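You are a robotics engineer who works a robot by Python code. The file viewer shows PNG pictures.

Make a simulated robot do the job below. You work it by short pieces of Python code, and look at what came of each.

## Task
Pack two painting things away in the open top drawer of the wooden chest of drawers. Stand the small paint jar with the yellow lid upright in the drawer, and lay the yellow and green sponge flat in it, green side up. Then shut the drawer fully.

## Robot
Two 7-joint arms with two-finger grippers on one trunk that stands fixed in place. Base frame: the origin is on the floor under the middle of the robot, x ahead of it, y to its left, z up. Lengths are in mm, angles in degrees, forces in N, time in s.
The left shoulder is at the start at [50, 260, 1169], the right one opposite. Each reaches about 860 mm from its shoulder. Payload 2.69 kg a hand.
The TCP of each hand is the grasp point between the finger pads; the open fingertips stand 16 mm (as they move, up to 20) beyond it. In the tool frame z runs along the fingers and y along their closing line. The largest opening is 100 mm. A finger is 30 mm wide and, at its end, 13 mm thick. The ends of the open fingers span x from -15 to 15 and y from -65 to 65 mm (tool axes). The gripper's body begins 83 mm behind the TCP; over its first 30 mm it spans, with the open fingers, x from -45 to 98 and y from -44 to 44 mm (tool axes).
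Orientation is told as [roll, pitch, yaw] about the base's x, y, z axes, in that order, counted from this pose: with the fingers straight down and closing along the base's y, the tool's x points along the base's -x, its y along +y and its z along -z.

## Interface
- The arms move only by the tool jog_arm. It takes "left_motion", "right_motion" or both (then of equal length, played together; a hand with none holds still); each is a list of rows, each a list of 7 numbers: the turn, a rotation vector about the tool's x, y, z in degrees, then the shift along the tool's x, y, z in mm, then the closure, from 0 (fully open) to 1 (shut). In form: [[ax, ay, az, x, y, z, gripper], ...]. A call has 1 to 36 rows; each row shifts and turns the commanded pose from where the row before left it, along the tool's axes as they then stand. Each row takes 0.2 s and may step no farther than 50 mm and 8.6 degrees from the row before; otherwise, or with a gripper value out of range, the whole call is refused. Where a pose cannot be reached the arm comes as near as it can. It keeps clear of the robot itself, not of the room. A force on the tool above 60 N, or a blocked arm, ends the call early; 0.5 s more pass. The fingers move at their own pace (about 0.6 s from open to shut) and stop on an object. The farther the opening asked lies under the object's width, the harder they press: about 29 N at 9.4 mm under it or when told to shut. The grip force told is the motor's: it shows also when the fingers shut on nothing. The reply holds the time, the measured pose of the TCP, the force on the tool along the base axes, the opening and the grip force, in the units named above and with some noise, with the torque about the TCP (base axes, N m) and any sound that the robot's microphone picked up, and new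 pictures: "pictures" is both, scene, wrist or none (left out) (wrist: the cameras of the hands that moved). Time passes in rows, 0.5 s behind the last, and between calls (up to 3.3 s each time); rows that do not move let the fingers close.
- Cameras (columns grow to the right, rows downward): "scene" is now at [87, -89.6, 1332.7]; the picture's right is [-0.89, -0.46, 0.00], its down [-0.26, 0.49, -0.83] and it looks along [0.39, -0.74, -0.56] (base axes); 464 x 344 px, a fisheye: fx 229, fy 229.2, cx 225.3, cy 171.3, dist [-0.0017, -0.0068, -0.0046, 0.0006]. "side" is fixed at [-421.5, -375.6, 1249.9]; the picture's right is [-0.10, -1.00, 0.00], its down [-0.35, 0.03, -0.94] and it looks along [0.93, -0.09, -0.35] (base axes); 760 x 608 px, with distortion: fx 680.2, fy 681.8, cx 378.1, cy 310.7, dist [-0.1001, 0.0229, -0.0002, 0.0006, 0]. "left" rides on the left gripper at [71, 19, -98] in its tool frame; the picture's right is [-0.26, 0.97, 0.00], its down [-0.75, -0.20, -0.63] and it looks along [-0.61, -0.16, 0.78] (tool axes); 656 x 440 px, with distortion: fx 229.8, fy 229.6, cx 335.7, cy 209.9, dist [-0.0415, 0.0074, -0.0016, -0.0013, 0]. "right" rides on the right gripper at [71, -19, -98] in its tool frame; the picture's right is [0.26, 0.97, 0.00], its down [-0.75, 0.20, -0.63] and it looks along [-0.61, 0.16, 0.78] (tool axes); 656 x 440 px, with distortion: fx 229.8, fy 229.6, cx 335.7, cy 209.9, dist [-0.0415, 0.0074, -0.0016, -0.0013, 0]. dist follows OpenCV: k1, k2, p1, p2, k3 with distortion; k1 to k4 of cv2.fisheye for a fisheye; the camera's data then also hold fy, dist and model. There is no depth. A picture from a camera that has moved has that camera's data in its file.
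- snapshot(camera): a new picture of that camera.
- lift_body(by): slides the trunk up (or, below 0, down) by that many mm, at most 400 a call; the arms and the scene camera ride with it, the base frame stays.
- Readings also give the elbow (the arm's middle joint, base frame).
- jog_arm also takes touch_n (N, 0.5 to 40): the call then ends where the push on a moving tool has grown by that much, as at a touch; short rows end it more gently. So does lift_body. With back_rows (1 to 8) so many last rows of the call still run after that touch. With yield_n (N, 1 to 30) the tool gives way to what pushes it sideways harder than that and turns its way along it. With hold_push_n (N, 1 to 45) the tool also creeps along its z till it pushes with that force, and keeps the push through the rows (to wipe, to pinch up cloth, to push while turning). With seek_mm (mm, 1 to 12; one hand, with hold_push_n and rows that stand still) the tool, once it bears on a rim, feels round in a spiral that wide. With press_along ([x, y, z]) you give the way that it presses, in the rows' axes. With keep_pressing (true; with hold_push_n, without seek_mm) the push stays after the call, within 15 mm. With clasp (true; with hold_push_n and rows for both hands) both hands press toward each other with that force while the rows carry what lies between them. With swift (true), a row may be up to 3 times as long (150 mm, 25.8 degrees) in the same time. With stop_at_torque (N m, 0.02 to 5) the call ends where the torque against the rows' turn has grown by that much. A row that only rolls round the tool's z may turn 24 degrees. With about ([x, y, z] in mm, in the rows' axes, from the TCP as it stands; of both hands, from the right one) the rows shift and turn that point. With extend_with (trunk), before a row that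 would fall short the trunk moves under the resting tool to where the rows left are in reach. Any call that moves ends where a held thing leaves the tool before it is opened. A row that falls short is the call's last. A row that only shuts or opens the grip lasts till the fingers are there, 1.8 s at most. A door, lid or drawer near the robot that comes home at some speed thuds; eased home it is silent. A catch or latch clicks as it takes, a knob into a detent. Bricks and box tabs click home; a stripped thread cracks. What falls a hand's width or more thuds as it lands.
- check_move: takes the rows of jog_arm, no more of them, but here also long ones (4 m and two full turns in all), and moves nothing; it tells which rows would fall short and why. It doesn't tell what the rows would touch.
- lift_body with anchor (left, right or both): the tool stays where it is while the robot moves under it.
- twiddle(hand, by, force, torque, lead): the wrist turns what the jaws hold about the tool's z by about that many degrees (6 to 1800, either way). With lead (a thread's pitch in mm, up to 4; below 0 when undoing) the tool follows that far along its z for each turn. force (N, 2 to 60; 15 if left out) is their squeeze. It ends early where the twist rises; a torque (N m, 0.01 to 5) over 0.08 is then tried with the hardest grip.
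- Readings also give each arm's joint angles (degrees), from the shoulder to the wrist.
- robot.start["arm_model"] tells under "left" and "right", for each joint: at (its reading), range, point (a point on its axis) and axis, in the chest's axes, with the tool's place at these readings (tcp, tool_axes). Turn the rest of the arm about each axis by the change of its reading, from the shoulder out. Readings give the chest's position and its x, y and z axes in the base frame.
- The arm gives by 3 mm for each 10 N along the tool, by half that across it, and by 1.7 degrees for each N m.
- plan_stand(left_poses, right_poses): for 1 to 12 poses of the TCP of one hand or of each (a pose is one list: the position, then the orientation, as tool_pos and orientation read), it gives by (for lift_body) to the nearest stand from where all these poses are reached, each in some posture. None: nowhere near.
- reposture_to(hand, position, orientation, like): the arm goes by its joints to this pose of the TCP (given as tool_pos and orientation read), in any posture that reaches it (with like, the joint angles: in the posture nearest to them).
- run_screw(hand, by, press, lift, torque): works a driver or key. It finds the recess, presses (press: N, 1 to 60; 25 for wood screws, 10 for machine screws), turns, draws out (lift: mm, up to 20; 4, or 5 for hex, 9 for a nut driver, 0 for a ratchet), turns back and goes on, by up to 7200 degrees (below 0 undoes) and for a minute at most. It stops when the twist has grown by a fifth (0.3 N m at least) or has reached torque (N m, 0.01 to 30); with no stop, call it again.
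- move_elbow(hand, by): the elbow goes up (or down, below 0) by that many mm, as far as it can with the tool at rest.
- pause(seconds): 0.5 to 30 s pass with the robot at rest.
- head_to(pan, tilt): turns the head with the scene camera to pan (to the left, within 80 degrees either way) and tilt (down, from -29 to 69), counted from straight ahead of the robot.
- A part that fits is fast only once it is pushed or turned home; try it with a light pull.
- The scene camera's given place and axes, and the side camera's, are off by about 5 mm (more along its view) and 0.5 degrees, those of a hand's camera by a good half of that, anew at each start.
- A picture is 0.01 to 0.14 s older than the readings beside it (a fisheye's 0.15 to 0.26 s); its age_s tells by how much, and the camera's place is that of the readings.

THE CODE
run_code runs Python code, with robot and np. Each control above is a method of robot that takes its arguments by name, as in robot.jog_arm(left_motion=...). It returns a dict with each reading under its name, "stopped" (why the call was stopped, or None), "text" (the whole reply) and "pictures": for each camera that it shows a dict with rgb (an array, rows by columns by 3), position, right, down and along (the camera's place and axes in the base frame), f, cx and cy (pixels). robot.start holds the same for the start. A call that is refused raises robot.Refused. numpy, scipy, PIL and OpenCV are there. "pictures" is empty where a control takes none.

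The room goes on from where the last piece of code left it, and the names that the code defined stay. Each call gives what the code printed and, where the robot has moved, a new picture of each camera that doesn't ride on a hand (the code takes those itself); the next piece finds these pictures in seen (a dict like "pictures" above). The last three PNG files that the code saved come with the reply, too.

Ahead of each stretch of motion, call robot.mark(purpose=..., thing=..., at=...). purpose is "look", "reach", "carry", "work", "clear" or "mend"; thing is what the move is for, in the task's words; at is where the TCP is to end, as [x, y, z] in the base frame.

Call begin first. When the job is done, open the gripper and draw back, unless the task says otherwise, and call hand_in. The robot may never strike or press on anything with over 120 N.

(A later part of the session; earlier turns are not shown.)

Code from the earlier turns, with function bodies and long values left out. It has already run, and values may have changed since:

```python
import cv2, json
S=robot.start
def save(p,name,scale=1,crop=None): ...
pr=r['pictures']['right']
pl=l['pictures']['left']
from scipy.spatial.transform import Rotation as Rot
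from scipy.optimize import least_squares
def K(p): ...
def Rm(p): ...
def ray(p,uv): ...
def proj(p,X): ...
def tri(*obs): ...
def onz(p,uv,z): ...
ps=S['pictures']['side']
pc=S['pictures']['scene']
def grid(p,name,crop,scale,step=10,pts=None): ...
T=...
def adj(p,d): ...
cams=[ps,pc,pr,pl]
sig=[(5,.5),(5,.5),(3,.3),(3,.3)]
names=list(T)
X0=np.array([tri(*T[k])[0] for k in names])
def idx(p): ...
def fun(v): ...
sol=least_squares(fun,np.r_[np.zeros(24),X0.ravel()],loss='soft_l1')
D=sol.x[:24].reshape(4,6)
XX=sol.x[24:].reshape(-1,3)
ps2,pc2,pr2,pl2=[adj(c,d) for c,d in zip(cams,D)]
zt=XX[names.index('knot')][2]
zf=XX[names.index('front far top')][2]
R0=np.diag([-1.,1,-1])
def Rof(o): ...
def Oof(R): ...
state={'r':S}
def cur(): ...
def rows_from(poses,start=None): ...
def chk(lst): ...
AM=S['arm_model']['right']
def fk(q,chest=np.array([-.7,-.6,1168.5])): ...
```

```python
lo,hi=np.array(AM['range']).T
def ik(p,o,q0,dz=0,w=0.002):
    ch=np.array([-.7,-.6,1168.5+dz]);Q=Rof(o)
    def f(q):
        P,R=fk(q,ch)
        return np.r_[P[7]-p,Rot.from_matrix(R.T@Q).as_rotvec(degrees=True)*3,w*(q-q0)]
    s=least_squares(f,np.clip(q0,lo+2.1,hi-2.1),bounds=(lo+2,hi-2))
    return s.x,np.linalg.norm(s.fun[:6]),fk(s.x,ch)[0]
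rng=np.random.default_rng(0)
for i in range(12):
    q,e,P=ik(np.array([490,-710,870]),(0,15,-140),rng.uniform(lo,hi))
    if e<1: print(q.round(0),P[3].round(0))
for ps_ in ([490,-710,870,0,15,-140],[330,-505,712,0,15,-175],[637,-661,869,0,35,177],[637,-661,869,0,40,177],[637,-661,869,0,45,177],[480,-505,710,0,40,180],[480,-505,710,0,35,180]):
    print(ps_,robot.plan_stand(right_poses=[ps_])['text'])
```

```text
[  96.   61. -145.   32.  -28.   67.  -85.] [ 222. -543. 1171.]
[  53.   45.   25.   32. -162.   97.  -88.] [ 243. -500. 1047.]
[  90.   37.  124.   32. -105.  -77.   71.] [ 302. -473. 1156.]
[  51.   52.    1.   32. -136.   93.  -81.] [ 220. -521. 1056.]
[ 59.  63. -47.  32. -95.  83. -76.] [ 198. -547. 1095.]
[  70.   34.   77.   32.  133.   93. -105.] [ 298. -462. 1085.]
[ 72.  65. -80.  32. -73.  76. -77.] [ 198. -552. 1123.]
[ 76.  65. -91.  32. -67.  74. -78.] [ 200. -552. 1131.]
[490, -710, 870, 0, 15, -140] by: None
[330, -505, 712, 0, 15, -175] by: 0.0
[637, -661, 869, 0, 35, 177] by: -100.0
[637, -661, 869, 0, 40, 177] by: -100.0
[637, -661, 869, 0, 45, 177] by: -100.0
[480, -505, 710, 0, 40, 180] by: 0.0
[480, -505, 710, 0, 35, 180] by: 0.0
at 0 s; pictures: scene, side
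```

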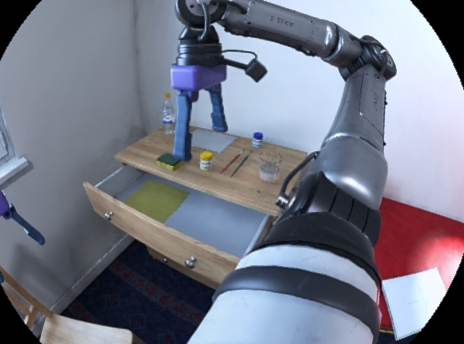

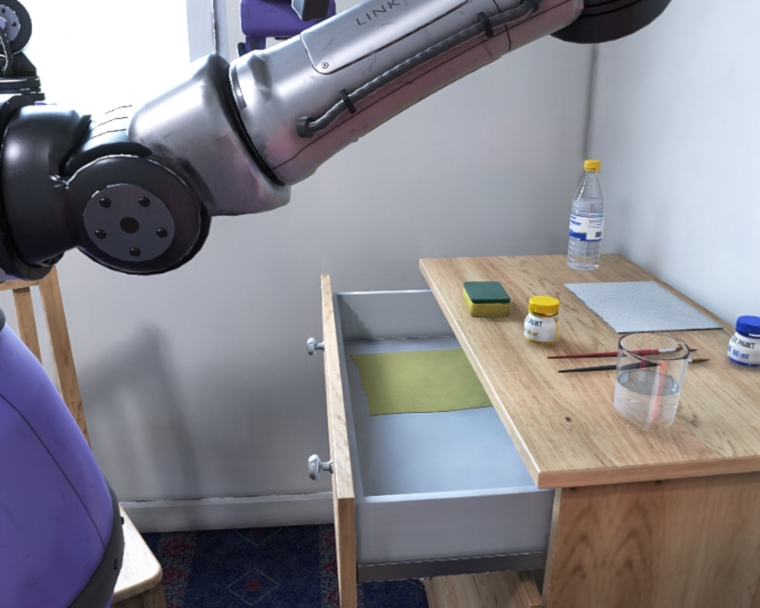

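```python
qs=np.array(S['right_joint angles'],float)
pre=np.array([455,-710,965.])
for seed in ([76,75,-91,55,-67,60,-40],[60,80,-60,55,-80,70,-40],[90,70,-110,55,-50,60,-40],[95,70,-130,55,-40,60,-40]):
    q,e,P=ik(pre,(0,20,180),np.array(seed,float),w=0.02);print(q.round(0),round(e,2),P[3].round(0))
    for t in np.linspace(0,1,7):
        P,R=fk(qs+(q-qs)*t);print('   ',P[7].round(0),R[:,2].round(2),P[3].round(0))
for ps_ in ([490,-710,870,0,20,180],[505,-505,712,0,20,180],[390,-505,710,0,40,180]):
    print(ps_,robot.plan_stand(right_poses=[ps_])['text'])
```

```text
[ 84.  87. -86.  68. -83.  70. -20.] 0.01 [  88. -589. 1166.]
    [ 264. -359. 1186.] [-0. -0. -1.] [  19. -553. 1320.]
    [ 314. -413. 1186.] [ 0.14  0.16 -0.98] [   7. -567. 1285.]
    [ 358. -479. 1166.] [ 0.26  0.25 -0.93] [   6. -578. 1249.]
    [ 394. -545. 1125.] [ 0.35  0.27 -0.9 ] [  16. -586. 1216.]
    [ 423. -605. 1070.] [ 0.39  0.23 -0.89] [  35. -590. 1190.]
    [ 443. -657. 1012.] [ 0.38  0.14 -0.91] [  60. -591. 1173.]
    [ 455. -710.  965.] [ 0.34  0.   -0.94] [  88. -589. 1166.]
[ 61.  86. -60.  68. -85.  71. -20.] 0.01 [  88. -589. 1158.]
    [ 264. -359. 1186.] [-0. -0. -1.] [  19. -553. 1320.]
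    [ 318. -408. 1188.] [ 0.13  0.15 -0.98] [  14. -567. 1288.]
    [ 365. -471. 1172.] [ 0.26  0.22 -0.94] [  17. -578. 1256.]
    [ 402. -538. 1136.] [ 0.34  0.23 -0.91] [  26. -585. 1225.]
    [ 429. -602. 1084.] [ 0.39  0.19 -0.9 ] [  42. -590. 1198.]
    [ 447. -659. 1024.] [ 0.38  0.11 -0.92] [  63. -591. 1175.]
    [ 455. -710.  965.] [ 0.34  0.   -0.94] [  88. -589. 1158.]
[ 101.   87. -104.   68.  -82.   69.  -20.] 0.01 [  88. -589. 1171.]
    [ 264. -359. 1186.] [-0. -0. -1.] [  19. -553. 1320.]
    [ 312. -417. 1185.] [ 0.14  0.18 -0.97] [   2. -568. 1282.]
    [ 354. -484. 1161.] [ 0.27  0.27 -0.92] [-1.000e+00 -5.790e+02  1.242e+03]
    [ 390. -548. 1116.] [ 0.35  0.3  -0.89] [  11. -587. 1208.]
    [ 421. -602. 1058.] [ 0.39  0.26 -0.88] [  32. -590. 1183.]
    [ 444. -653. 1002.] [ 0.38  0.16 -0.91] [  60. -591. 1170.]
    [ 455. -710.  965.] [ 0.34  0.   -0.94] [  88. -589. 1171.]
[ 114.   86. -118.   68.  -80.   68.  -20.] 0.02 [  89. -589. 1176.]
    [ 264. -359. 1186.] [-0. -0. -1.] [  19. -553. 1320.]
    [ 310. -419. 1183.] [ 0.14  0.19 -0.97] [  -2. -568. 1279.]
    [ 351. -487. 1156.] [ 0.27  0.29 -0.92] [  -5. -580. 1236.]
    [ 388. -547. 1107.] [ 0.35  0.33 -0.88] [   8. -587. 1201.]
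    [ 421. -598. 1048.] [ 0.39  0.29 -0.88] [  32. -591. 1177.]
    [ 445. -647.  995.] [ 0.38  0.18 -0.91] [  61. -591. 1168.]
    [ 455. -710.  965.] [ 0.34  0.   -0.94] [  89. -589. 1176.]
[490, -710, 870, 0, 20, 180] by: -100.0
[505, -505, 712, 0, 20, 180] by: -100.0
[390, -505, 710, 0, 40, 180] by: 0.0
at 0 s; pictures: scene, side
```

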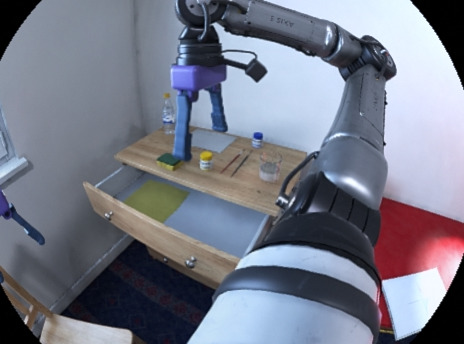

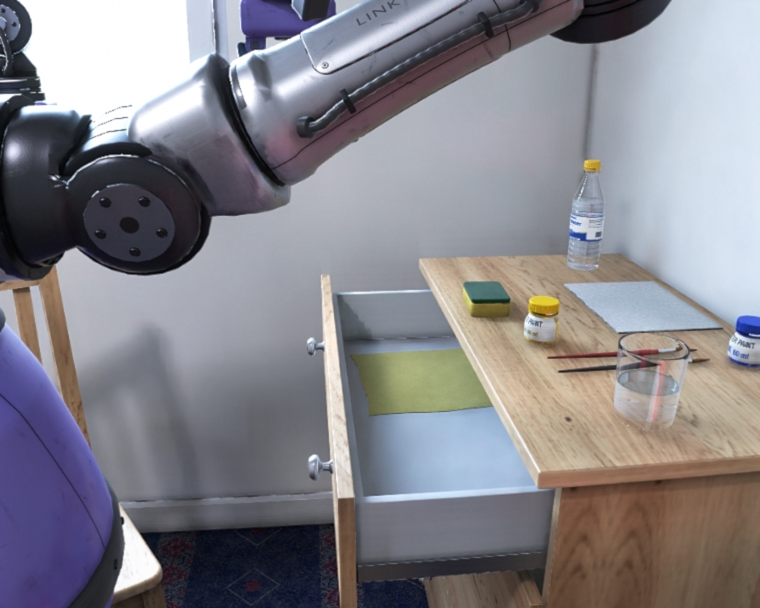

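```python
seq=[[455,-710,965,0,20,180],[490,-710,870,0,20,180],[500,-505,900,0,20,180],[505,-505,712,0,20,180],[600,-659,930,0,35,177],[637,-661,869,0,35,177],[637,-661,869,0,40,177],[390,-505,900,0,35,180],[390,-505,710,0,35,180]]
for dz in(0,-100):
    q=np.array([65,80,-60,60,-85,75,-20.])
    for s in seq:
        q,e,P=ik(np.array(s[:3]),s[3:],q,dz=dz,w=.02);print(dz,s,q.round(0),round(e,1),P[3].round(0))
print(robot.plan_stand(right_poses=seq)['text'])
```

```text
0 [455, -710, 965, 0, 20, 180] [ 62.  86. -62.  68. -85.  71. -20.] 0.0 [  88. -589. 1159.]
0 [490, -710, 870, 0, 20, 180] [ 56.  76. -65.  56. -84.  61. -24.] 0.0 [ 134. -577. 1122.]
0 [500, -505, 900, 0, 20, 180] [  57.   79.  -65.   98. -103.   64.   19.] 0.0 [ 121. -581. 1132.]
0 [505, -505, 712, 0, 20, 180] [  43.   66.  -72.   79. -111.   43.   18.] 0.0 [ 158. -553. 1060.]
0 [600, -659, 930, 0, 35, 177] [ 61.  68. -57.  58. -94.  54. -13.] 0.0 [ 176. -560. 1110.]
0 [637, -661, 869, 0, 35, 177] [ 61.  56. -57.  38. -93.  50. -24.] 0.0 [ 231. -523. 1082.]
0 [637, -661, 869, 0, 40, 177] [ 57.  58. -55.  43. -91.  44. -23.] 0.0 [ 213. -533. 1076.]
0 [390, -505, 900, 0, 35, 180] [  55.  105.  -82.  123. -118.   33.   35.] 0.0 [  -4. -584. 1209.]
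0 [390, -505, 710, 0, 35, 180] [   2.   82.  -51.  102. -162.   20.   68.] 0.2 [  64. -585. 1108.]
-100 [455, -710, 965, 0, 20, 180] [ 75.  84. -55.  66. -93.  88. -19.] 0.0 [ 104. -587. 1066.]
-100 [490, -710, 870, 0, 20, 180] [ 65.  79. -59.  60. -90.  75. -21.] 0.0 [ 127. -581. 1044.]
-100 [500, -505, 900, 0, 20, 180] [ 66.  80. -59.  99. -99.  79.  18.] 0.0 [ 122. -582. 1048.]
-100 [505, -505, 712, 0, 20, 180] [  49.   74.  -68.   91. -108.   54.   20.] 0.0 [ 137. -573. 1003.]
-100 [600, -659, 930, 0, 35, 177] [ 72.  69. -56.  59. -98.  67. -11.] 0.0 [ 181. -563. 1039.]
-100 [637, -661, 869, 0, 35, 177] [ 70.  60. -57.  46. -98.  61. -17.] 0.0 [ 221. -539. 1018.]
-100 [637, -661, 869, 0, 40, 177] [ 66.  63. -55.  51. -96.  55. -16.] 0.0 [ 203. -548. 1013.]
-100 [390, -505, 900, 0, 35, 180] [ 65. 110. -71. 126. -99.  48.  22.] 0.0 [ -37. -576. 1115.]
-100 [390, -505, 710, 0, 35, 180] [  56.   96.  -96.  115. -141.   24.   53.] 0.0 [  35. -591. 1076.]
by: -100.0
at 0 s; pictures: scene, side
```

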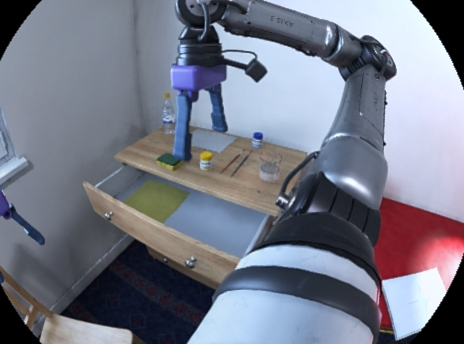

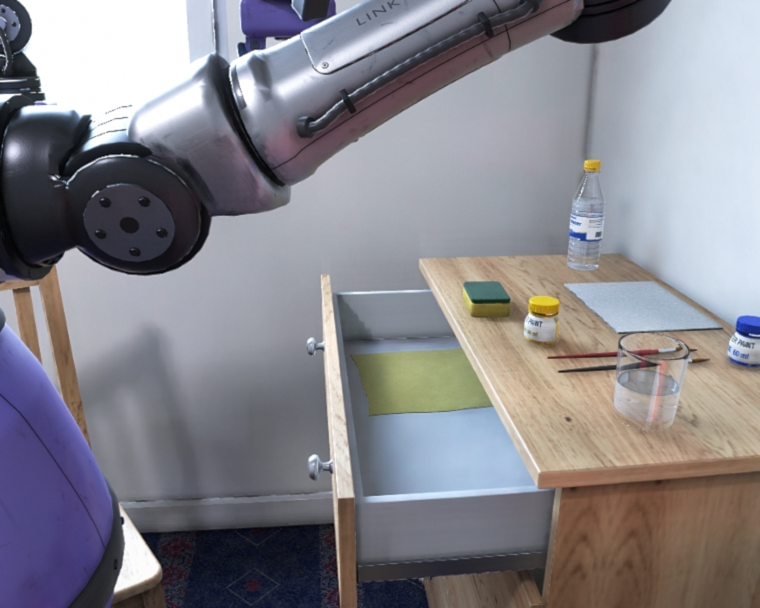

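```python
print('seat',[onz(pr2,u,458) for u in[(386,146),(498,117),(481,205),(402,222)]])
print('chair back',tri((pl2,(497,280)),(pr2,(445,318))))
for ps_ in ([340,-505,712,0,20,180],[500,-505,710,0,35,180],[505,-505,712,0,20,179],[490,-710,870,0,25,178],[490,-710,870,0,20,170]):
    print(ps_,robot.plan_stand(right_poses=[ps_])['text'])
seq=[[455,-710,965,0,18,180],[490,-710,870,0,18,180],[350,-505,900,0,18,180],[350,-505,712,0,18,180],[600,-659,930,0,35,177],[637,-661,869,0,35,177],[500,-505,900,0,35,180],[500,-505,710,0,35,180]]
for dz in(0,-100):
    q=np.array([65,80,-60,60,-85,75,-20.])
    for s in seq:
        q,e,P=ik(np.array(s[:3]),s[3:],q,dz=dz,w=.02);print(dz,s,q.round(0),round(e,1),P[3].round(0))
grid(pr,'a.png',(340,0,656,260),4)
```

```text
seat [array([493.8, -99.7, 458. ]), array([285.4, 248.2, 458. ]), array([646.4, 442.8, 458. ]), array([837.4, 127.3, 458. ])]
chair back (array([928.5, 252.1, 876. ]), array([2.2, 2.2]))
[340, -505, 712, 0, 20, 180] by: 0.0
[500, -505, 710, 0, 35, 180] by: 0.0
[505, -505, 712, 0, 20, 179] by: -100.0
[490, -710, 870, 0, 25, 178] by: -100.0
[490, -710, 870, 0, 20, 170] by: -100.0
0 [455, -710, 965, 0, 18, 180] [ 63.  85. -61.  67. -87.  74. -20.] 0.0 [  95. -588. 1156.]
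0 [490, -710, 870, 0, 18, 180] [ 57.  75. -64.  55. -86.  64. -24.] 0.0 [ 141. -574. 1119.]
0 [350, -505, 900, 0, 18, 180] [  55.  105.  -75.  122. -101.   52.   23.] 0.0 [  -2. -585. 1211.]
0 [350, -505, 712, 0, 18, 180] [  39.   86.  -87.  105. -125.   30.   39.] 0.0 [  78. -588. 1135.]
0 [600, -659, 930, 0, 35, 177] [ 65.  69. -64.  58. -91.  52. -13.] 0.0 [ 176. -562. 1118.]
0 [637, -661, 869, 0, 35, 177] [ 64.  56. -63.  38. -89.  49. -24.] 0.0 [ 231. -525. 1089.]
0 [500, -505, 900, 0, 35, 180] [  54.   87.  -70.  106. -113.   43.   28.] 0.0 [  84. -589. 1151.]
0 [500, -505, 710, 0, 35, 180] [  36.   70.  -73.   85. -132.   23.   39.] 0.0 [ 130. -565. 1067.]
-100 [455, -710, 965, 0, 18, 180] [ 76.  82. -55.  64. -95.  91. -19.] 0.0 [ 112. -585. 1065.]
-100 [490, -710, 870, 0, 18, 180] [ 67.  77. -59.  58. -92.  78. -21.] 0.0 [ 135. -579. 1043.]
-100 [350, -505, 900, 0, 18, 180] [ 67. 108. -67. 124. -89.  70.  18.] 0.0 [ -25. -580. 1108.]
-100 [350, -505, 712, 0, 18, 180] [  53.   97.  -87.  116. -113.   41.   30.] 0.0 [  32. -591. 1083.]
-100 [600, -659, 930, 0, 35, 177] [ 81.  70. -70.  59. -93.  64. -10.] 0.0 [ 177. -565. 1055.]
-100 [637, -661, 869, 0, 35, 177] [ 76.  62. -70.  46. -91.  57. -17.] 0.0 [ 219. -542. 1034.]
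-100 [500, -505, 900, 0, 35, 180] [  73.   89.  -73.  108. -103.   57.   23.] 0.0 [  73. -590. 1067.]
-100 [500, -505, 710, 0, 35, 180] [  55.   81.  -84.   98. -123.   31.   36.] 0.0 [ 110. -583. 1028.]
at 0 s; pictures: scene, side, a.png
```

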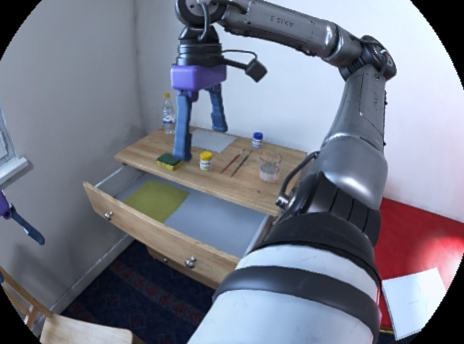

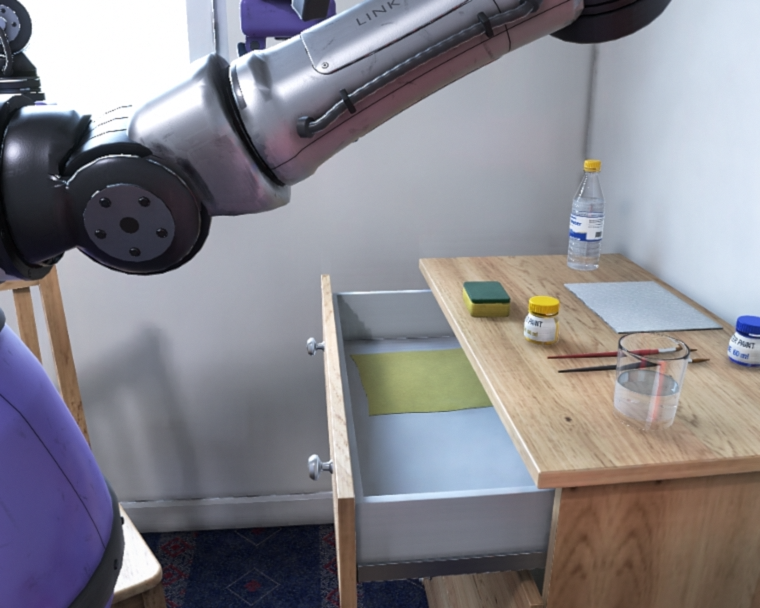

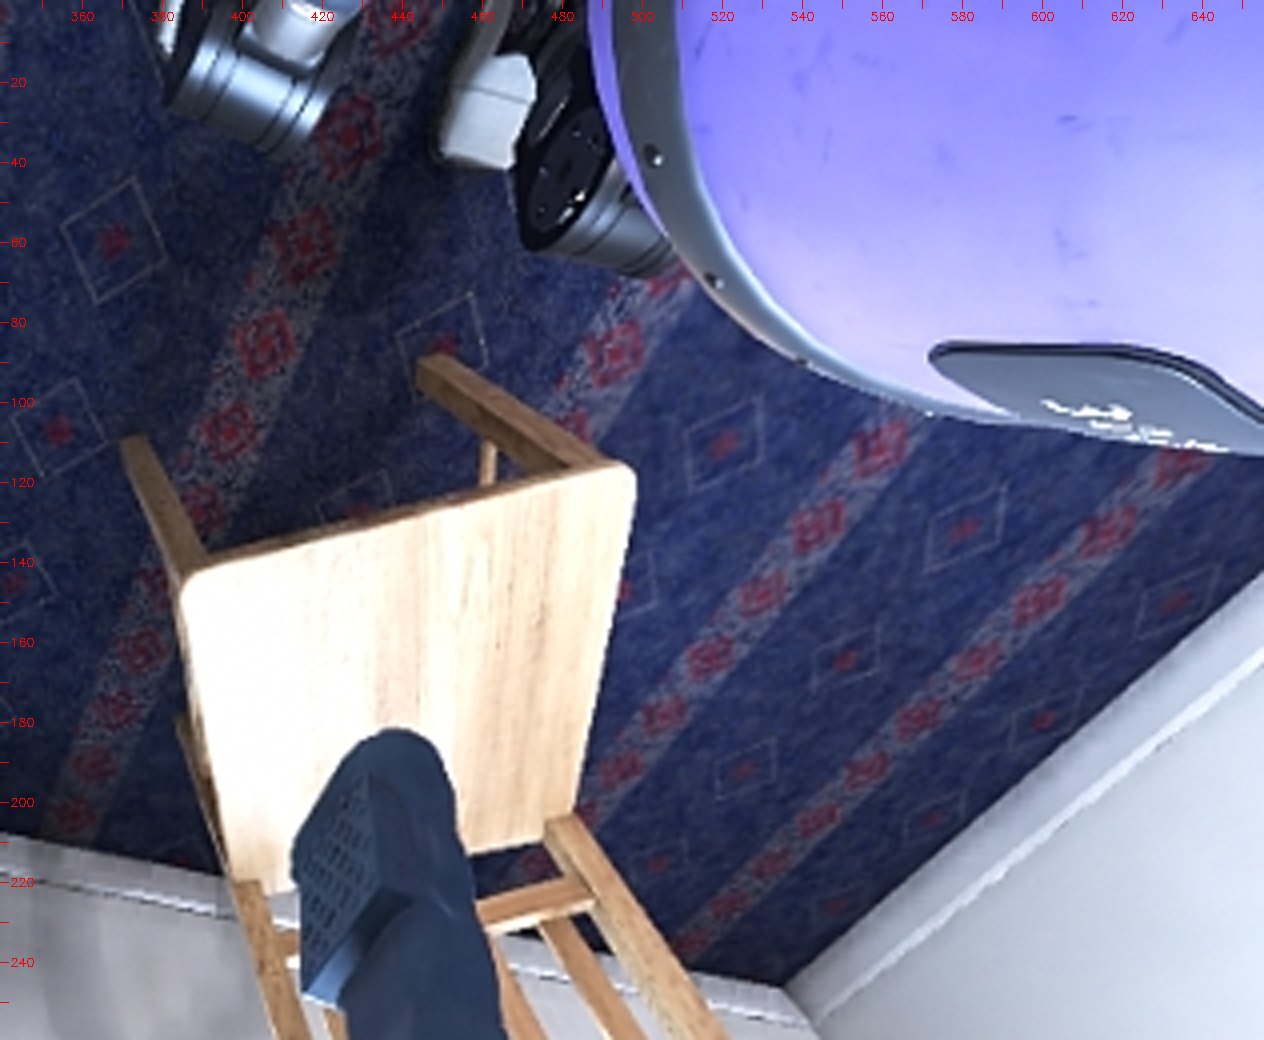

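```python
pre=np.array([455,-710,965.])
q,e,P=ik(pre,(0,20,180),np.array([70,82,-50,64,-95,90,-19.]),dz=-100,w=.02);print(q.round(0),e)
ch=np.array([-.7,-.6,1068.5])
zs=[fk(qs+(q-qs)*t,ch)[0][7] for t in np.linspace(0,1,11)];print(np.round(zs))
assert min(z[2] for z in zs)>955
def show(r):
    state['r']=r
    print('stopped:',r['stopped'],'t',r['time'])
    for k in r:
        if k.startswith('right_') or k in('chest position','sound','sounds'): print('  ',k,r[k])
robot.mark(purpose='reach',thing='small paint jar with the yellow lid',at=[490,-710,870])
r=robot.lift_body(by=-100);show(r)
if not r['stopped']:
    r=robot.reposture_to(hand='right',position=pre.tolist(),orientation=[0,20,180],like=q.tolist());show(r);print(r['text'])
    p1=robot.snapshot(camera='right')['pictures']['right'];grid(p1,'a.png',(0,0,656,440),2,step=20,pts=[[490.4,-709.8,908.5],[490.4,-709.8,845]])
```

```text
[ 70.  83. -49.  66. -94.  89. -19.] 0.0007116823487739107
[[ 264. -359. 1086.]
 [ 294. -391. 1097.]
 [ 322. -429. 1103.]
 [ 346. -469. 1102.]
 [ 367. -511. 1095.]
 [ 386. -552. 1081.]
 [ 403. -591. 1062.]
 [ 418. -626. 1039.]
 [ 432. -657. 1013.]
 [ 445. -685.  988.]
 [ 455. -710.  965.]]
stopped: None t 1.8
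   right_tool_pos [263.9, -357.6, 1088.3]
   right_orientation [0.1, 0.0, -0.1]
   right_contact_force [-0.5, 0.6, 0.4]
   right_moment [-0.02, 0.01, 0.01]
   right_width 100.0
   right_grip_force 0.1
   right_joint angles [18.4, 116.8, 17.3, 127.2, -46.7, 100.5, -138.9]
   right_elbow [20.8, -553.5, 1223.8]
   chest position [-0.1, 0.4, 1069.8]
stopped: None t 4.6
   right_tool_pos [454.9, -709.8, 965.1]
   right_orientation [-0.2, 19.9, 179.8]
   right_contact_force [0.9, -0.2, -0.8]
   right_moment [0.01, 0.02, -0.02]
   right_width 100.0
   right_grip_force 0.1
   right_joint angles [67.8, 82.9, -46.4, 65.4, -94.8, 89.6, -19.3]
   right_elbow [107.8, -585.4, 1060.1]
   chest position [0.1, 0.4, 1069.4]
time: 4.6
left_tool_pos: [444.7, -21.1, 990.3]
left_orientation: [0.1, 0.0, 0.0]
left_contact_force: [-0.5, 0.8, -0.9]
left_moment: [-0.01, 0.0, 0.01]
left_width: 99.7
left_grip_force: 0.1
left_joint angles: [113.9, 7.9, -97.4, 86.4, -66.2, 87.8, -103.4]
left_elbow: [352.1, 286.4, 1199.2]
right_tool_pos: [454.9, -709.8, 965.1]
right_orientation: [-0.2, 19.9, 179.8]
right_contact_force: [0.9, -0.2, -0.8]
right_moment: [0.01, 0.02, -0.02]
right_width: 100.0
right_grip_force: 0.1
right_joint angles: [67.8, 82.9, -46.4, 65.4, -94.8, 89.6, -19.3]
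right_elbow: [107.8, -585.4, 1060.1]
trunk travel left (down, up): [-127.0, 195.0]
chest position: [0.1, 0.4, 1069.4]
chest axes: [[1.0, 0.0, -0.0002], [0.0, 1.0, 0.0001], [0.0002, -0.0001, 1.0]]
head pan, tilt: [-62.3, 33.8]
at 5 s; pictures: scene, side, a.png
```

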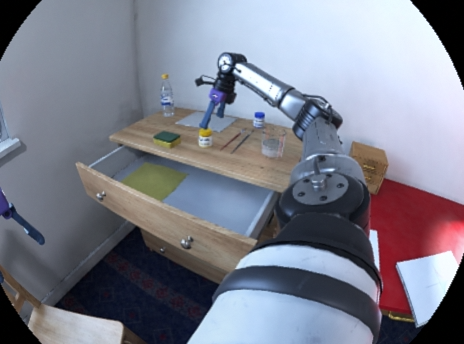

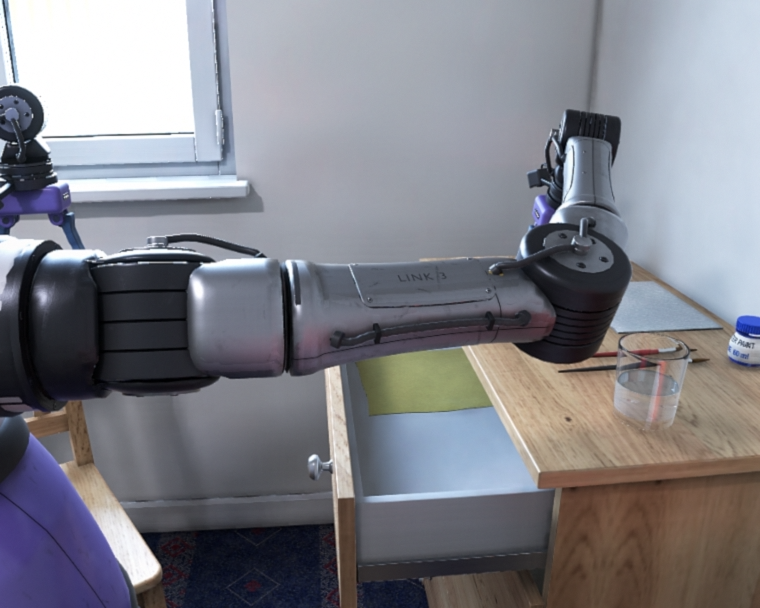

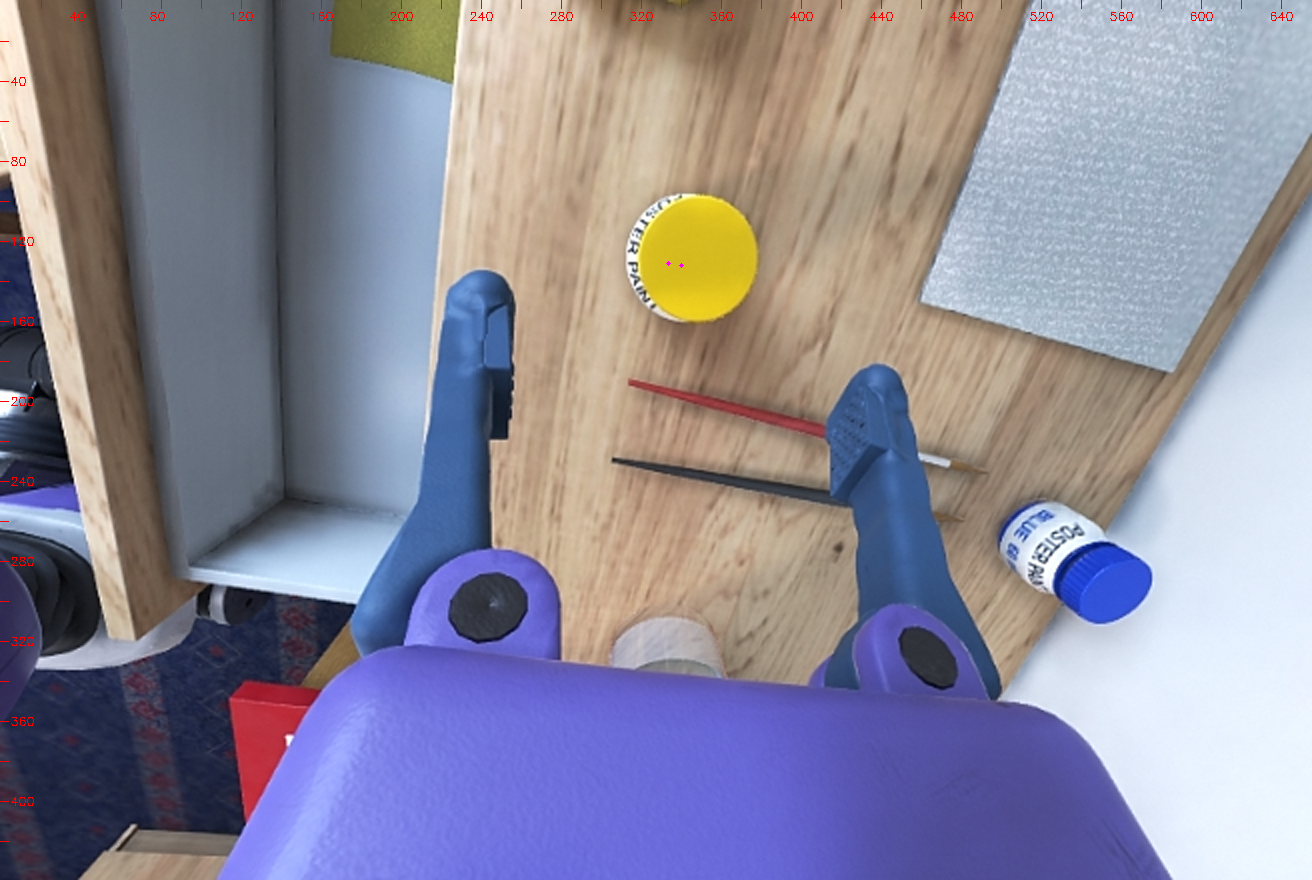

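```python
def ymask(p,box):
    h=cv2.cvtColor(p['rgb'],cv2.COLOR_RGB2HSV);m=((h[...,0]>18)&(h[...,0]<34)&(h[...,1]>150)).astype(np.uint8)
    mm=np.zeros_like(m);mm[box[1]:box[3],box[0]:box[2]]=m[box[1]:box[3],box[0]:box[2]]
    c=max(cv2.findContours(mm,cv2.RETR_EXTERNAL,cv2.CHAIN_APPROX_NONE)[0],key=cv2.contourArea);return c
c=ymask(p1,(300,80,400,180));el=cv2.fitEllipse(c);print(el)
T['lid top'].append((p1,(el[0][0]+.5,el[0][1])))
T['red brush end'].append((p1,(313.7,190.3)))
T['black brush end']=[(ps,(558,371)),(pr,(138.5,98)),(pc,(230.3,176.6)),(p1,(305.5,229.3))]
T['paper near corner']=[(ps,(617.5,332)),(pr,(81.3,143)),(pc,(219,152.7)),(p1,(460,150))]
T['inner near corner top'].append((p1,(94.5,282.5)))
def adjc(p,d):
    # error in camera axes
    M=Rm(p).T;return adj(p,np.r_[M@d[:3],M@d[3:]])
views=[(ps,0),(pc,1),(pr,2),(pl,3),(p1,2)]
def BA():
    global names,XX,D,E
    names=list(T);X0=np.array([tri(*T[k])[0] for k in names]);nv=len(views)
    def vi(p): return [i for i,c in enumerate(views) if c[0] is p][0]
    def fun(v):
        D=v[:24].reshape(4,6);E=v[24:24+6*nv].reshape(nv,6);X=v[24+6*nv:].reshape(-1,3)
        cs=[adjc(c,D[m]+e) for (c,m),e in zip(views,E)];r=[]
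        for d,s in zip(D,sig): r+=list(d[:3]/(s[0]*np.array([.8,.8,1.6])))+list(d[3:]/s[1])
        for e in E: r+=list(e[:3]/.5)+list(e[3:]/.12)
        for k,x in zip(names,X):
            for p,uv in T[k]: r+=list((proj(cs[vi(p)],x)[0]-uv)/0.8)
        g=lambda k:X[names.index(k)]
        r+=[(g('knob near')[2]-g('knob far')[2])/1,(g('knot')[2]-g('top far-front')[2])/1.5,(g('knot')[2]+.5-g('paper corner')[2])/1,(g('knot')[2]+.5-g('paper near corner')[2])/1,(g('inner near corner top')[2]-g('inner far corner top')[2])/2]
        return np.array(r)
    sol=least_squares(fun,np.r_[np.zeros(24+6*nv),X0.ravel()],loss='soft_l1',max_nfev=30)
    D=sol.x[:24].reshape(4,6);E=sol.x[24:24+6*nv].reshape(nv,6);XX=sol.x[24+6*nv:].reshape(-1,3);print(D.round(2))
    for k,x in zip(names,XX):print(k,x.round(1))
    print(np.abs(sol.fun[24:]).mean(),np.abs(sol.fun).max())
BA()
p1a=adjc(p1,D[2]+E[4]);J=XX[names.index('lid top')]
W=np.array([onz(p1a,u[0],J[2]) for u in c]);print('lid dia',np.linalg.norm(W-W.mean(0),axis=1).mean()*2)
print('top edge',[onz(p1a,u,845) for u in[(229,2),(222,110),(213,215)]])
print('floor front edge',[onz(p1a,u,687) for u in[(137,5),(138,120),(142,249)]], 'cloth',onz(p1a,(165.5,27),688),onz(p1a,(224,41),688))
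print(chk([((490,-715,870),(0,20,180)),((490,-710,910),(0,20,180)),((505,-505,910),(0,20,180)),((505,-505,712),(0,20,180)),((470,-505,900),(0,25,180)),((595,-659,930),(0,35,177)),((637,-661,869),(0,35,177)),((630,-660,910),(0,35,177)),((390,-505,900),(0,35,180)),((390,-505,710),(0,35,180))]))
print(chk([((490,-715,870),(0,20,180)),((490,-710,910),(0,20,180)),((345,-505,910),(0,20,180)),((345,-505,712),(0,20,180)),((345,-505,900),(0,25,180)),((595,-659,930),(0,35,177)),((637,-661,869),(0,35,177)),((630,-660,910),(0,35,177)),((500,-505,900),(0,35,180)),((500,-505,710),(0,35,180))]))
```

```text
((349.10601806640625, 129.31553649902344), (58.32715606689453, 62.62312316894531), 12.913507461547852)
[[ 1.110e+00  3.280e+00  9.300e-01 -2.000e-02  1.000e-02  6.000e-02]
 [ 2.770e+00  2.940e+00 -2.398e+01 -2.900e-01  2.600e-01 -1.400e-01]
 [-1.530e+00  1.740e+00 -2.380e+00 -1.000e-01 -1.600e-01  1.800e-01]
 [-1.200e+00 -1.500e-01  6.300e-01  1.700e-01 -6.000e-02 -3.000e-02]]
lid top [ 492.4 -714.3  908.3]
sp near-front top [ 596.5 -629.5  875.6]
sp near-back top [ 593.4 -694.4  875.6]
sp far-front top [ 688.9 -635.   876.8]
sp far-back top [ 684.8 -699.8  876.2]
red brush end [ 425.6 -701.8  846.4]
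paper corner [ 743.4 -843.3  846.9]
top far-front [ 950.  -600.3  844.4]
knot [ 254.3 -669.6  845.7]
front far top [ 939.7 -399.7  816.7]
knob near [ 350.  -367.5  737.2]
knob far [ 752.8 -367.   737.2]
cloth near-front [ 568.1 -460.1  687.9]
cloth far-front [ 816.2 -443.3  687.1]
cloth near-back [ 582.9 -703.2  691.7]
cloth far-back [ 835.3 -693.8  684. ]
inner near corner top [ 206.9 -422.   789.5]
inner far corner top [ 891.6 -422.1  789.3]
inner far corner bottom [ 892.1 -435.5  686.6]
black brush end [ 379.5 -701.9  846.2]
paper near corner [ 503.3 -843.5  846.4]
0.25264307106266565 2.9971167031115007
lid dia 43.13929559404762
top edge [array([ 568.1, -599.5,  845. ]), array([ 482.6, -602.1,  845. ]), array([ 375.2, -601.8,  845. ])]
floor front edge [array([ 586.7, -420.9,  687. ]), array([ 435.4, -420.5,  687. ]), array([ 204.4, -420.4,  687. ])] cloth [ 569.9 -458.6  688. ] [ 572.6 -538.   688. ]
every row is in reach
every row is in reach
at 5 s; pictures: scene, side
```

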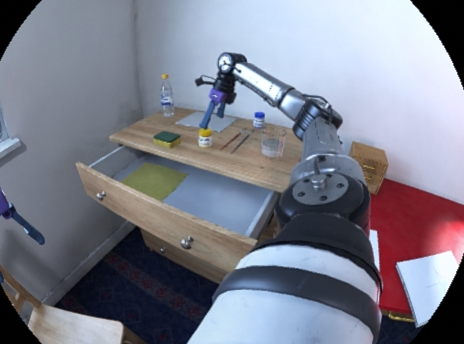

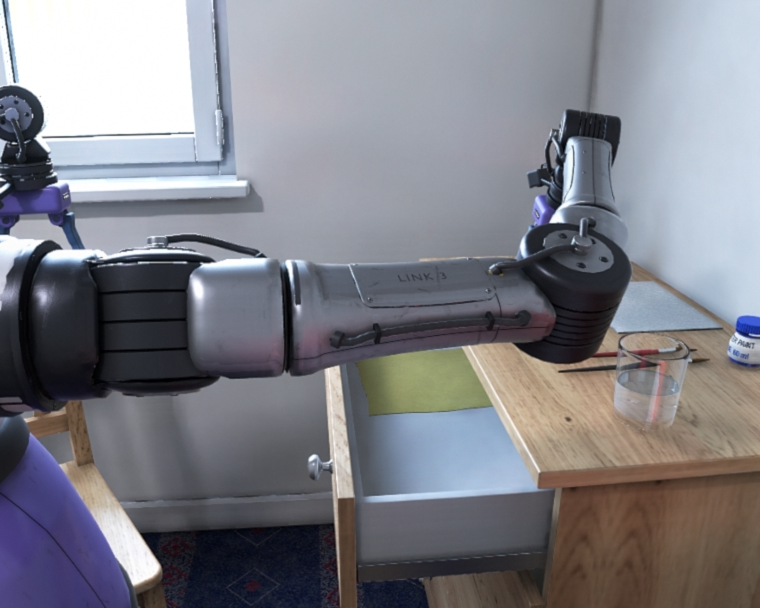

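```python
from scipy.spatial.transform import Slerp
def path(wps,g0,n=None,rad=40,vmax=45,ease=(True,True),start=None):
    """wps: list of (pos, orientation, closure); corners rounded; eased speed"""
    p0,Ra=start or cur()
    P=[p0]+[np.array(w[0],float) for w in wps];Rs=Rot.from_matrix([Ra]+[Rof(w[1]) for w in wps]);G=[g0]+[w[2] for w in wps]
    m=len(P);sl=Slerp(np.arange(m),Rs);U=np.linspace(0,m-1,400*(m-1)+1)
    lin=lambda u:np.array([np.interp(u,np.arange(m),[p[k] for p in P]) for k in range(3)]).T
    X=lin(U);rads=rad if hasattr(rad,'__len__') else [rad]*(m-2)
    for i in range(1,m-1):
        a=min(.5 if i>1 else .9,rads[i-1]/max(np.linalg.norm(P[i]-P[i-1]),1e-6));b=min(.5 if i<m-2 else .9,rads[i-1]/max(np.linalg.norm(P[i+1]-P[i]),1e-6))
        s=(U>=i-a)&(U<=i+b);t=np.interp(U[s],[i-a,i,i+b],[0,.5,1])[:,None]
        X[s]=(1-t)**2*lin(i-a)+2*t*(1-t)*P[i]+t**2*lin(i+b)
    RR=sl(U);da=np.degrees((RR[:-1].inv()*RR[1:]).magnitude())
    L=np.r_[0,np.cumsum(np.maximum(np.linalg.norm(np.diff(X,axis=0),axis=1)/vmax,da/7.8)+1e-9)]
    def prof(n):
        v=np.ones(n);k=np.arange(n)
        if ease[0]: v=np.minimum(v,(k+.8)/3)
        if ease[1]: v=np.minimum(v,(n-k-.4)/3.5)
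        return v
    if n is None:
        n=1
        while prof(n).sum()<L[-1]: n+=1
    v=prof(n);s=np.cumsum(v)/v.sum()*L[-1];u=np.clip(np.interp(s,L,U),0,m-1)
    return [(np.array([np.interp(x,U,X[:,k]) for k in range(3)]),sl(x).as_matrix(),float(np.interp(x,np.arange(m),G))) for x in u]
def go(poses,**kw):
    r=robot.jog_arm(right_motion=rows_from(poses),pictures='wrist',**kw);show(r)
    extra=[l for l in r['text'].splitlines() if not l.startswith(('left_','right_','chest','head','trunk','time'))]
    print(extra);return r
O=(0,20,180)
po=path([((480,-714.3,905),O,.1),((491.5,-714.3,871),O,.15)],0,vmax=24)
po+=[(po[-1][0],po[-1][1],g) for g in(.4,.65,.65)]
print(len(po))
robot.mark(purpose='reach',thing='small paint jar with the yellow lid',at=[491.5,-714.3,871])
r=go(po);p2=r['pictures']['right'];save(p2,'a.png',2)
```

```text
11
stopped: None t 7.6
   right_tool_pos [492.7, -714.9, 871.2]
   right_orientation [0.1, 19.8, -179.7]
   right_contact_force [-0.4, 0.3, 0.7]
   right_mean force [0.14, -0.08, -0.15]
   right_moment [-0.03, 0.0, 0.02]
   right_width 51.8
   right_grip_force 29.1
   right_joint angles [60.2, 76.7, -49.4, 57.7, -94.2, 77.5, -22.6]
   right_elbow [135.7, -576.3, 1035.0]
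   chest position [0.0, 0.4, 1069.4]
["right joints allow a turn about the tool's z of: [190.0, -150.0]"]
at 8 s; pictures: scene, side, a.png
```

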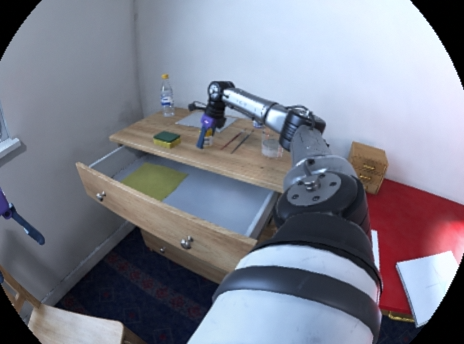

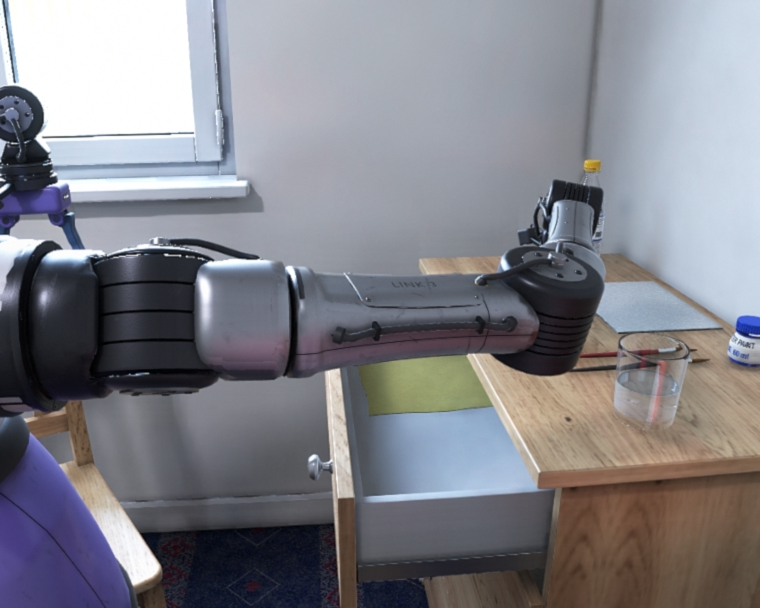

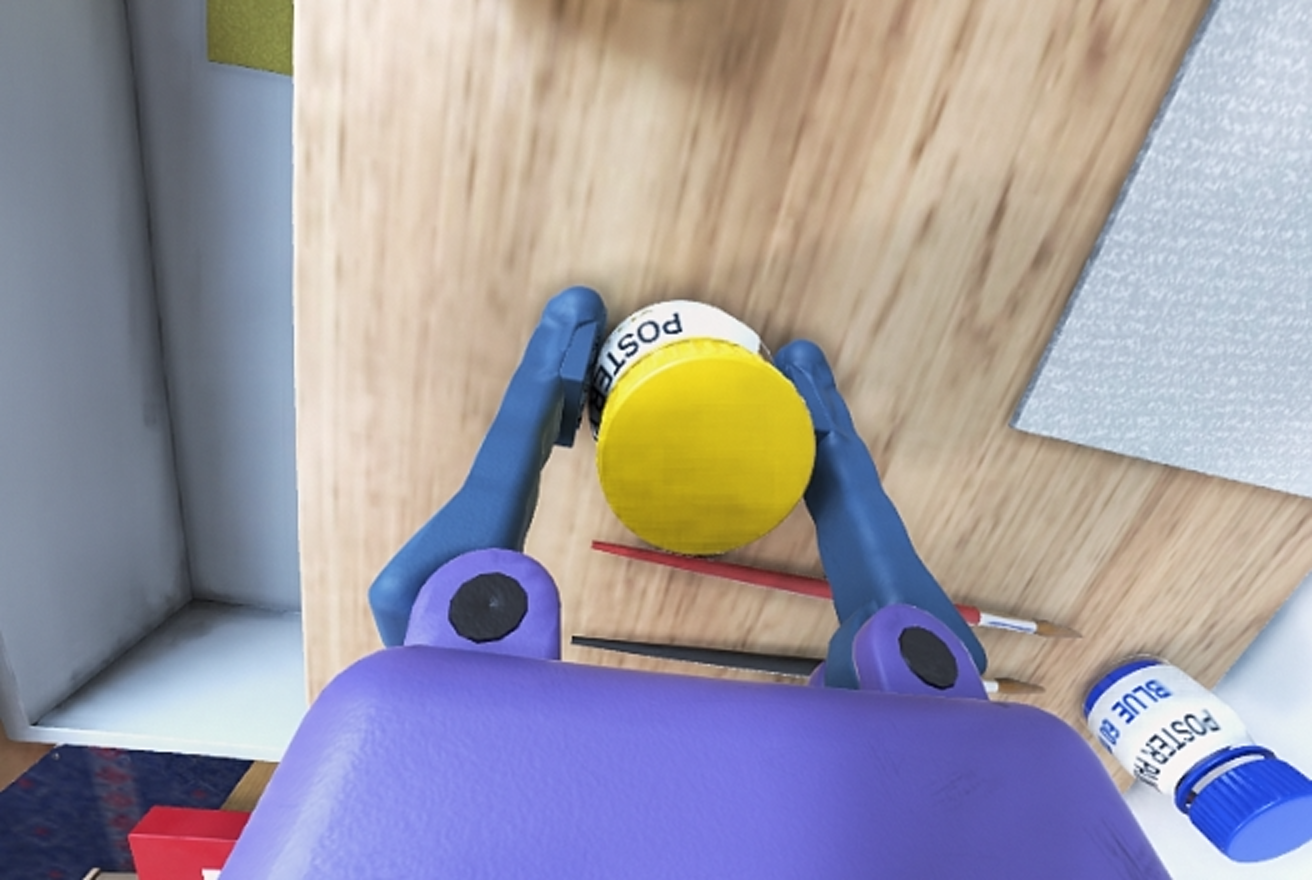

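```python
g=.65
po=path([((493,-712,915),O,g),((518,-510,915),O,g),((518,-510,722),O,g)],g,rad=[35,60],vmax=42)
print(len(po));print(np.round([p[0] for p in po]))
print(robot.check_move(right_motion=rows_from(po))['text'])
robot.mark(purpose='carry',thing='small paint jar with the yellow lid',at=[518,-510,712])
r=go(po);p3=r['pictures']['right'];save(p3,'a.png',2)
```

```text
13
[[ 493. -714.  882.]
 [ 494. -706.  904.]
 [ 498. -672.  915.]
 [ 503. -633.  915.]
 [ 508. -593.  915.]
 [ 513. -554.  914.]
 [ 517. -520.  894.]
 [ 518. -510.  856.]
 [ 518. -510.  817.]
 [ 518. -510.  777.]
 [ 518. -510.  747.]
 [ 518. -510.  729.]
 [ 518. -510.  722.]]
every row is in reach
stopped: None t 10.7
   right_tool_pos [518.5, -510.3, 721.8]
   right_orientation [0.2, 20.4, 179.9]
   right_contact_force [0.7, -0.6, -1.3]
   right_moment [0.02, 0.0, 0.02]
   right_width 51.8
   right_grip_force 29.0
   right_joint angles [45.0, 71.8, -59.8, 88.4, -108.7, 57.1, 16.9]
   right_elbow [141.0, -564.7, 991.8]
   chest position [0.1, 0.4, 1070.0]
["right joints allow a turn about the tool's z of: [160.0, -190.0]"]
at 11 s; pictures: scene, side, a.png
```

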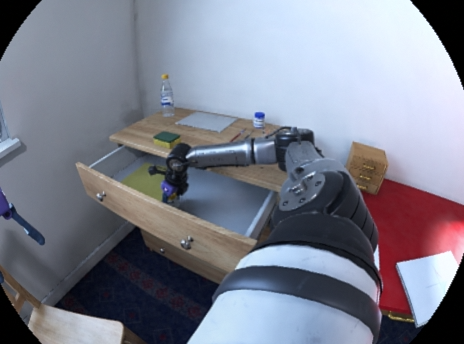

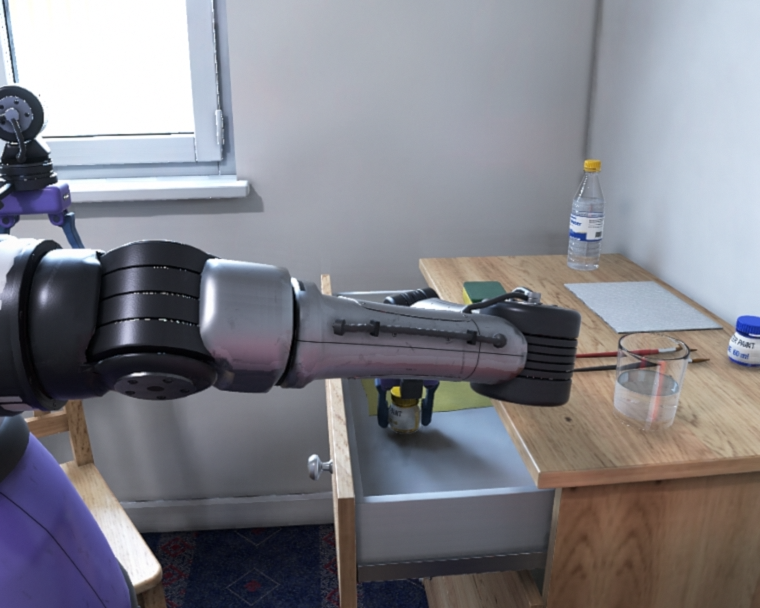

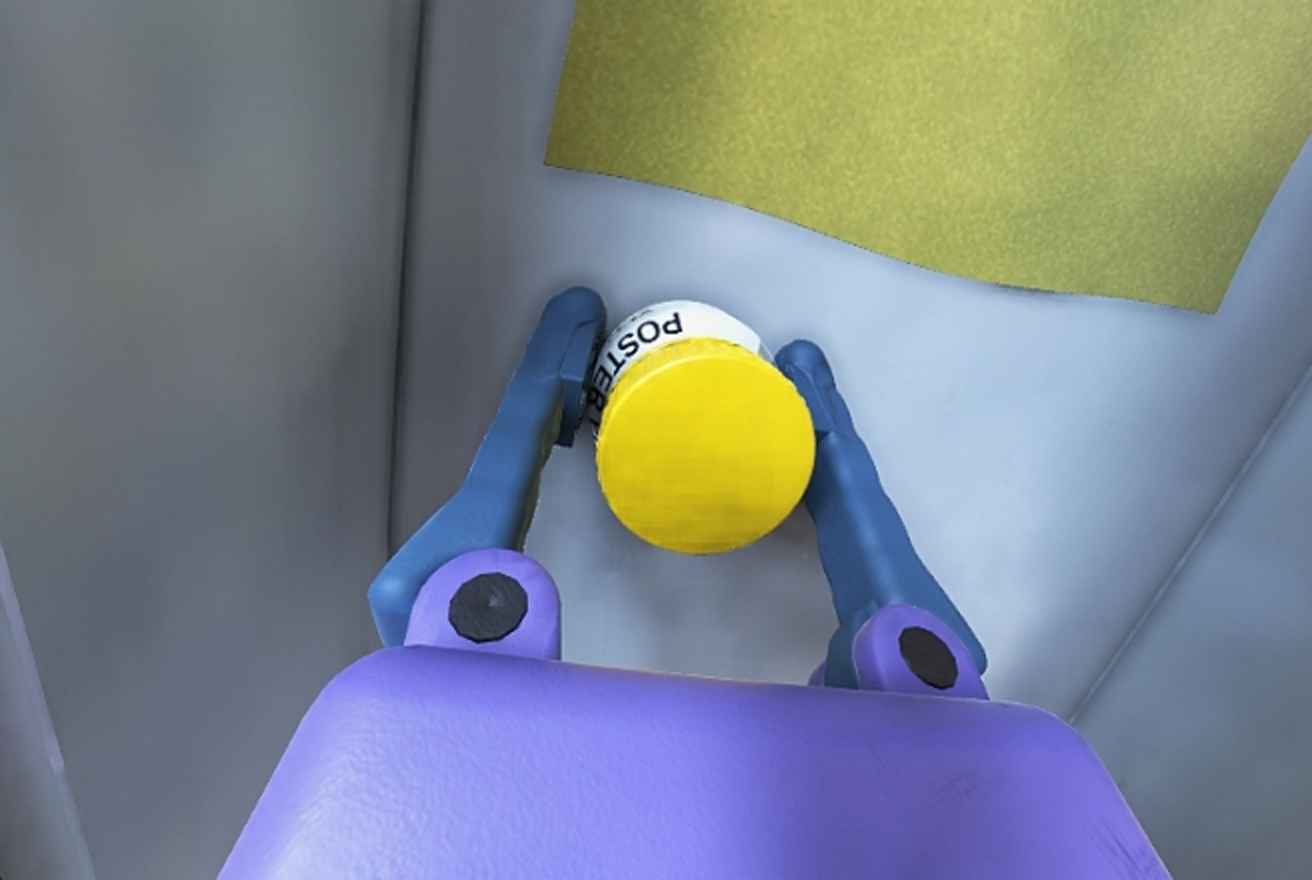

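```python
p,R=cur()
po=[(p+[0,0,-2.5*(i+1)],R,g) for i in range(8)]
r=go(po,touch_n=3);p4=r['pictures']['right'];save(p4,'a.png',1.5)
```

```text
stopped: stopped in row 5 (right hand): the force on the tool changed by as much as was asked; the commanded pose now lies on the row's line, as far along as the tool got t 12.2
   right_tool_pos [518.2, -509.5, 713.7]
   right_orientation [0.2, 20.3, 179.9]
   right_contact_force [0.2, -1.1, 0.9]
   right_moment [0.0, 0.0, -0.03]
   right_width 51.8
   right_grip_force 29.0
   right_joint angles [44.5, 71.1, -60.0, 87.5, -109.1, 56.3, 16.8]
   right_elbow [144.9, -568.3, 986.9]
   chest position [0.0, 0.4, 1070.0]
["right joints allow a turn about the tool's z of: [160.0, -190.0]", "stopped in row 5 (right hand): the force on the tool changed by as much as was asked; the commanded pose now lies on the row's line, as far along as the tool got"]
at 12 s; pictures: scene, side, a.png
```

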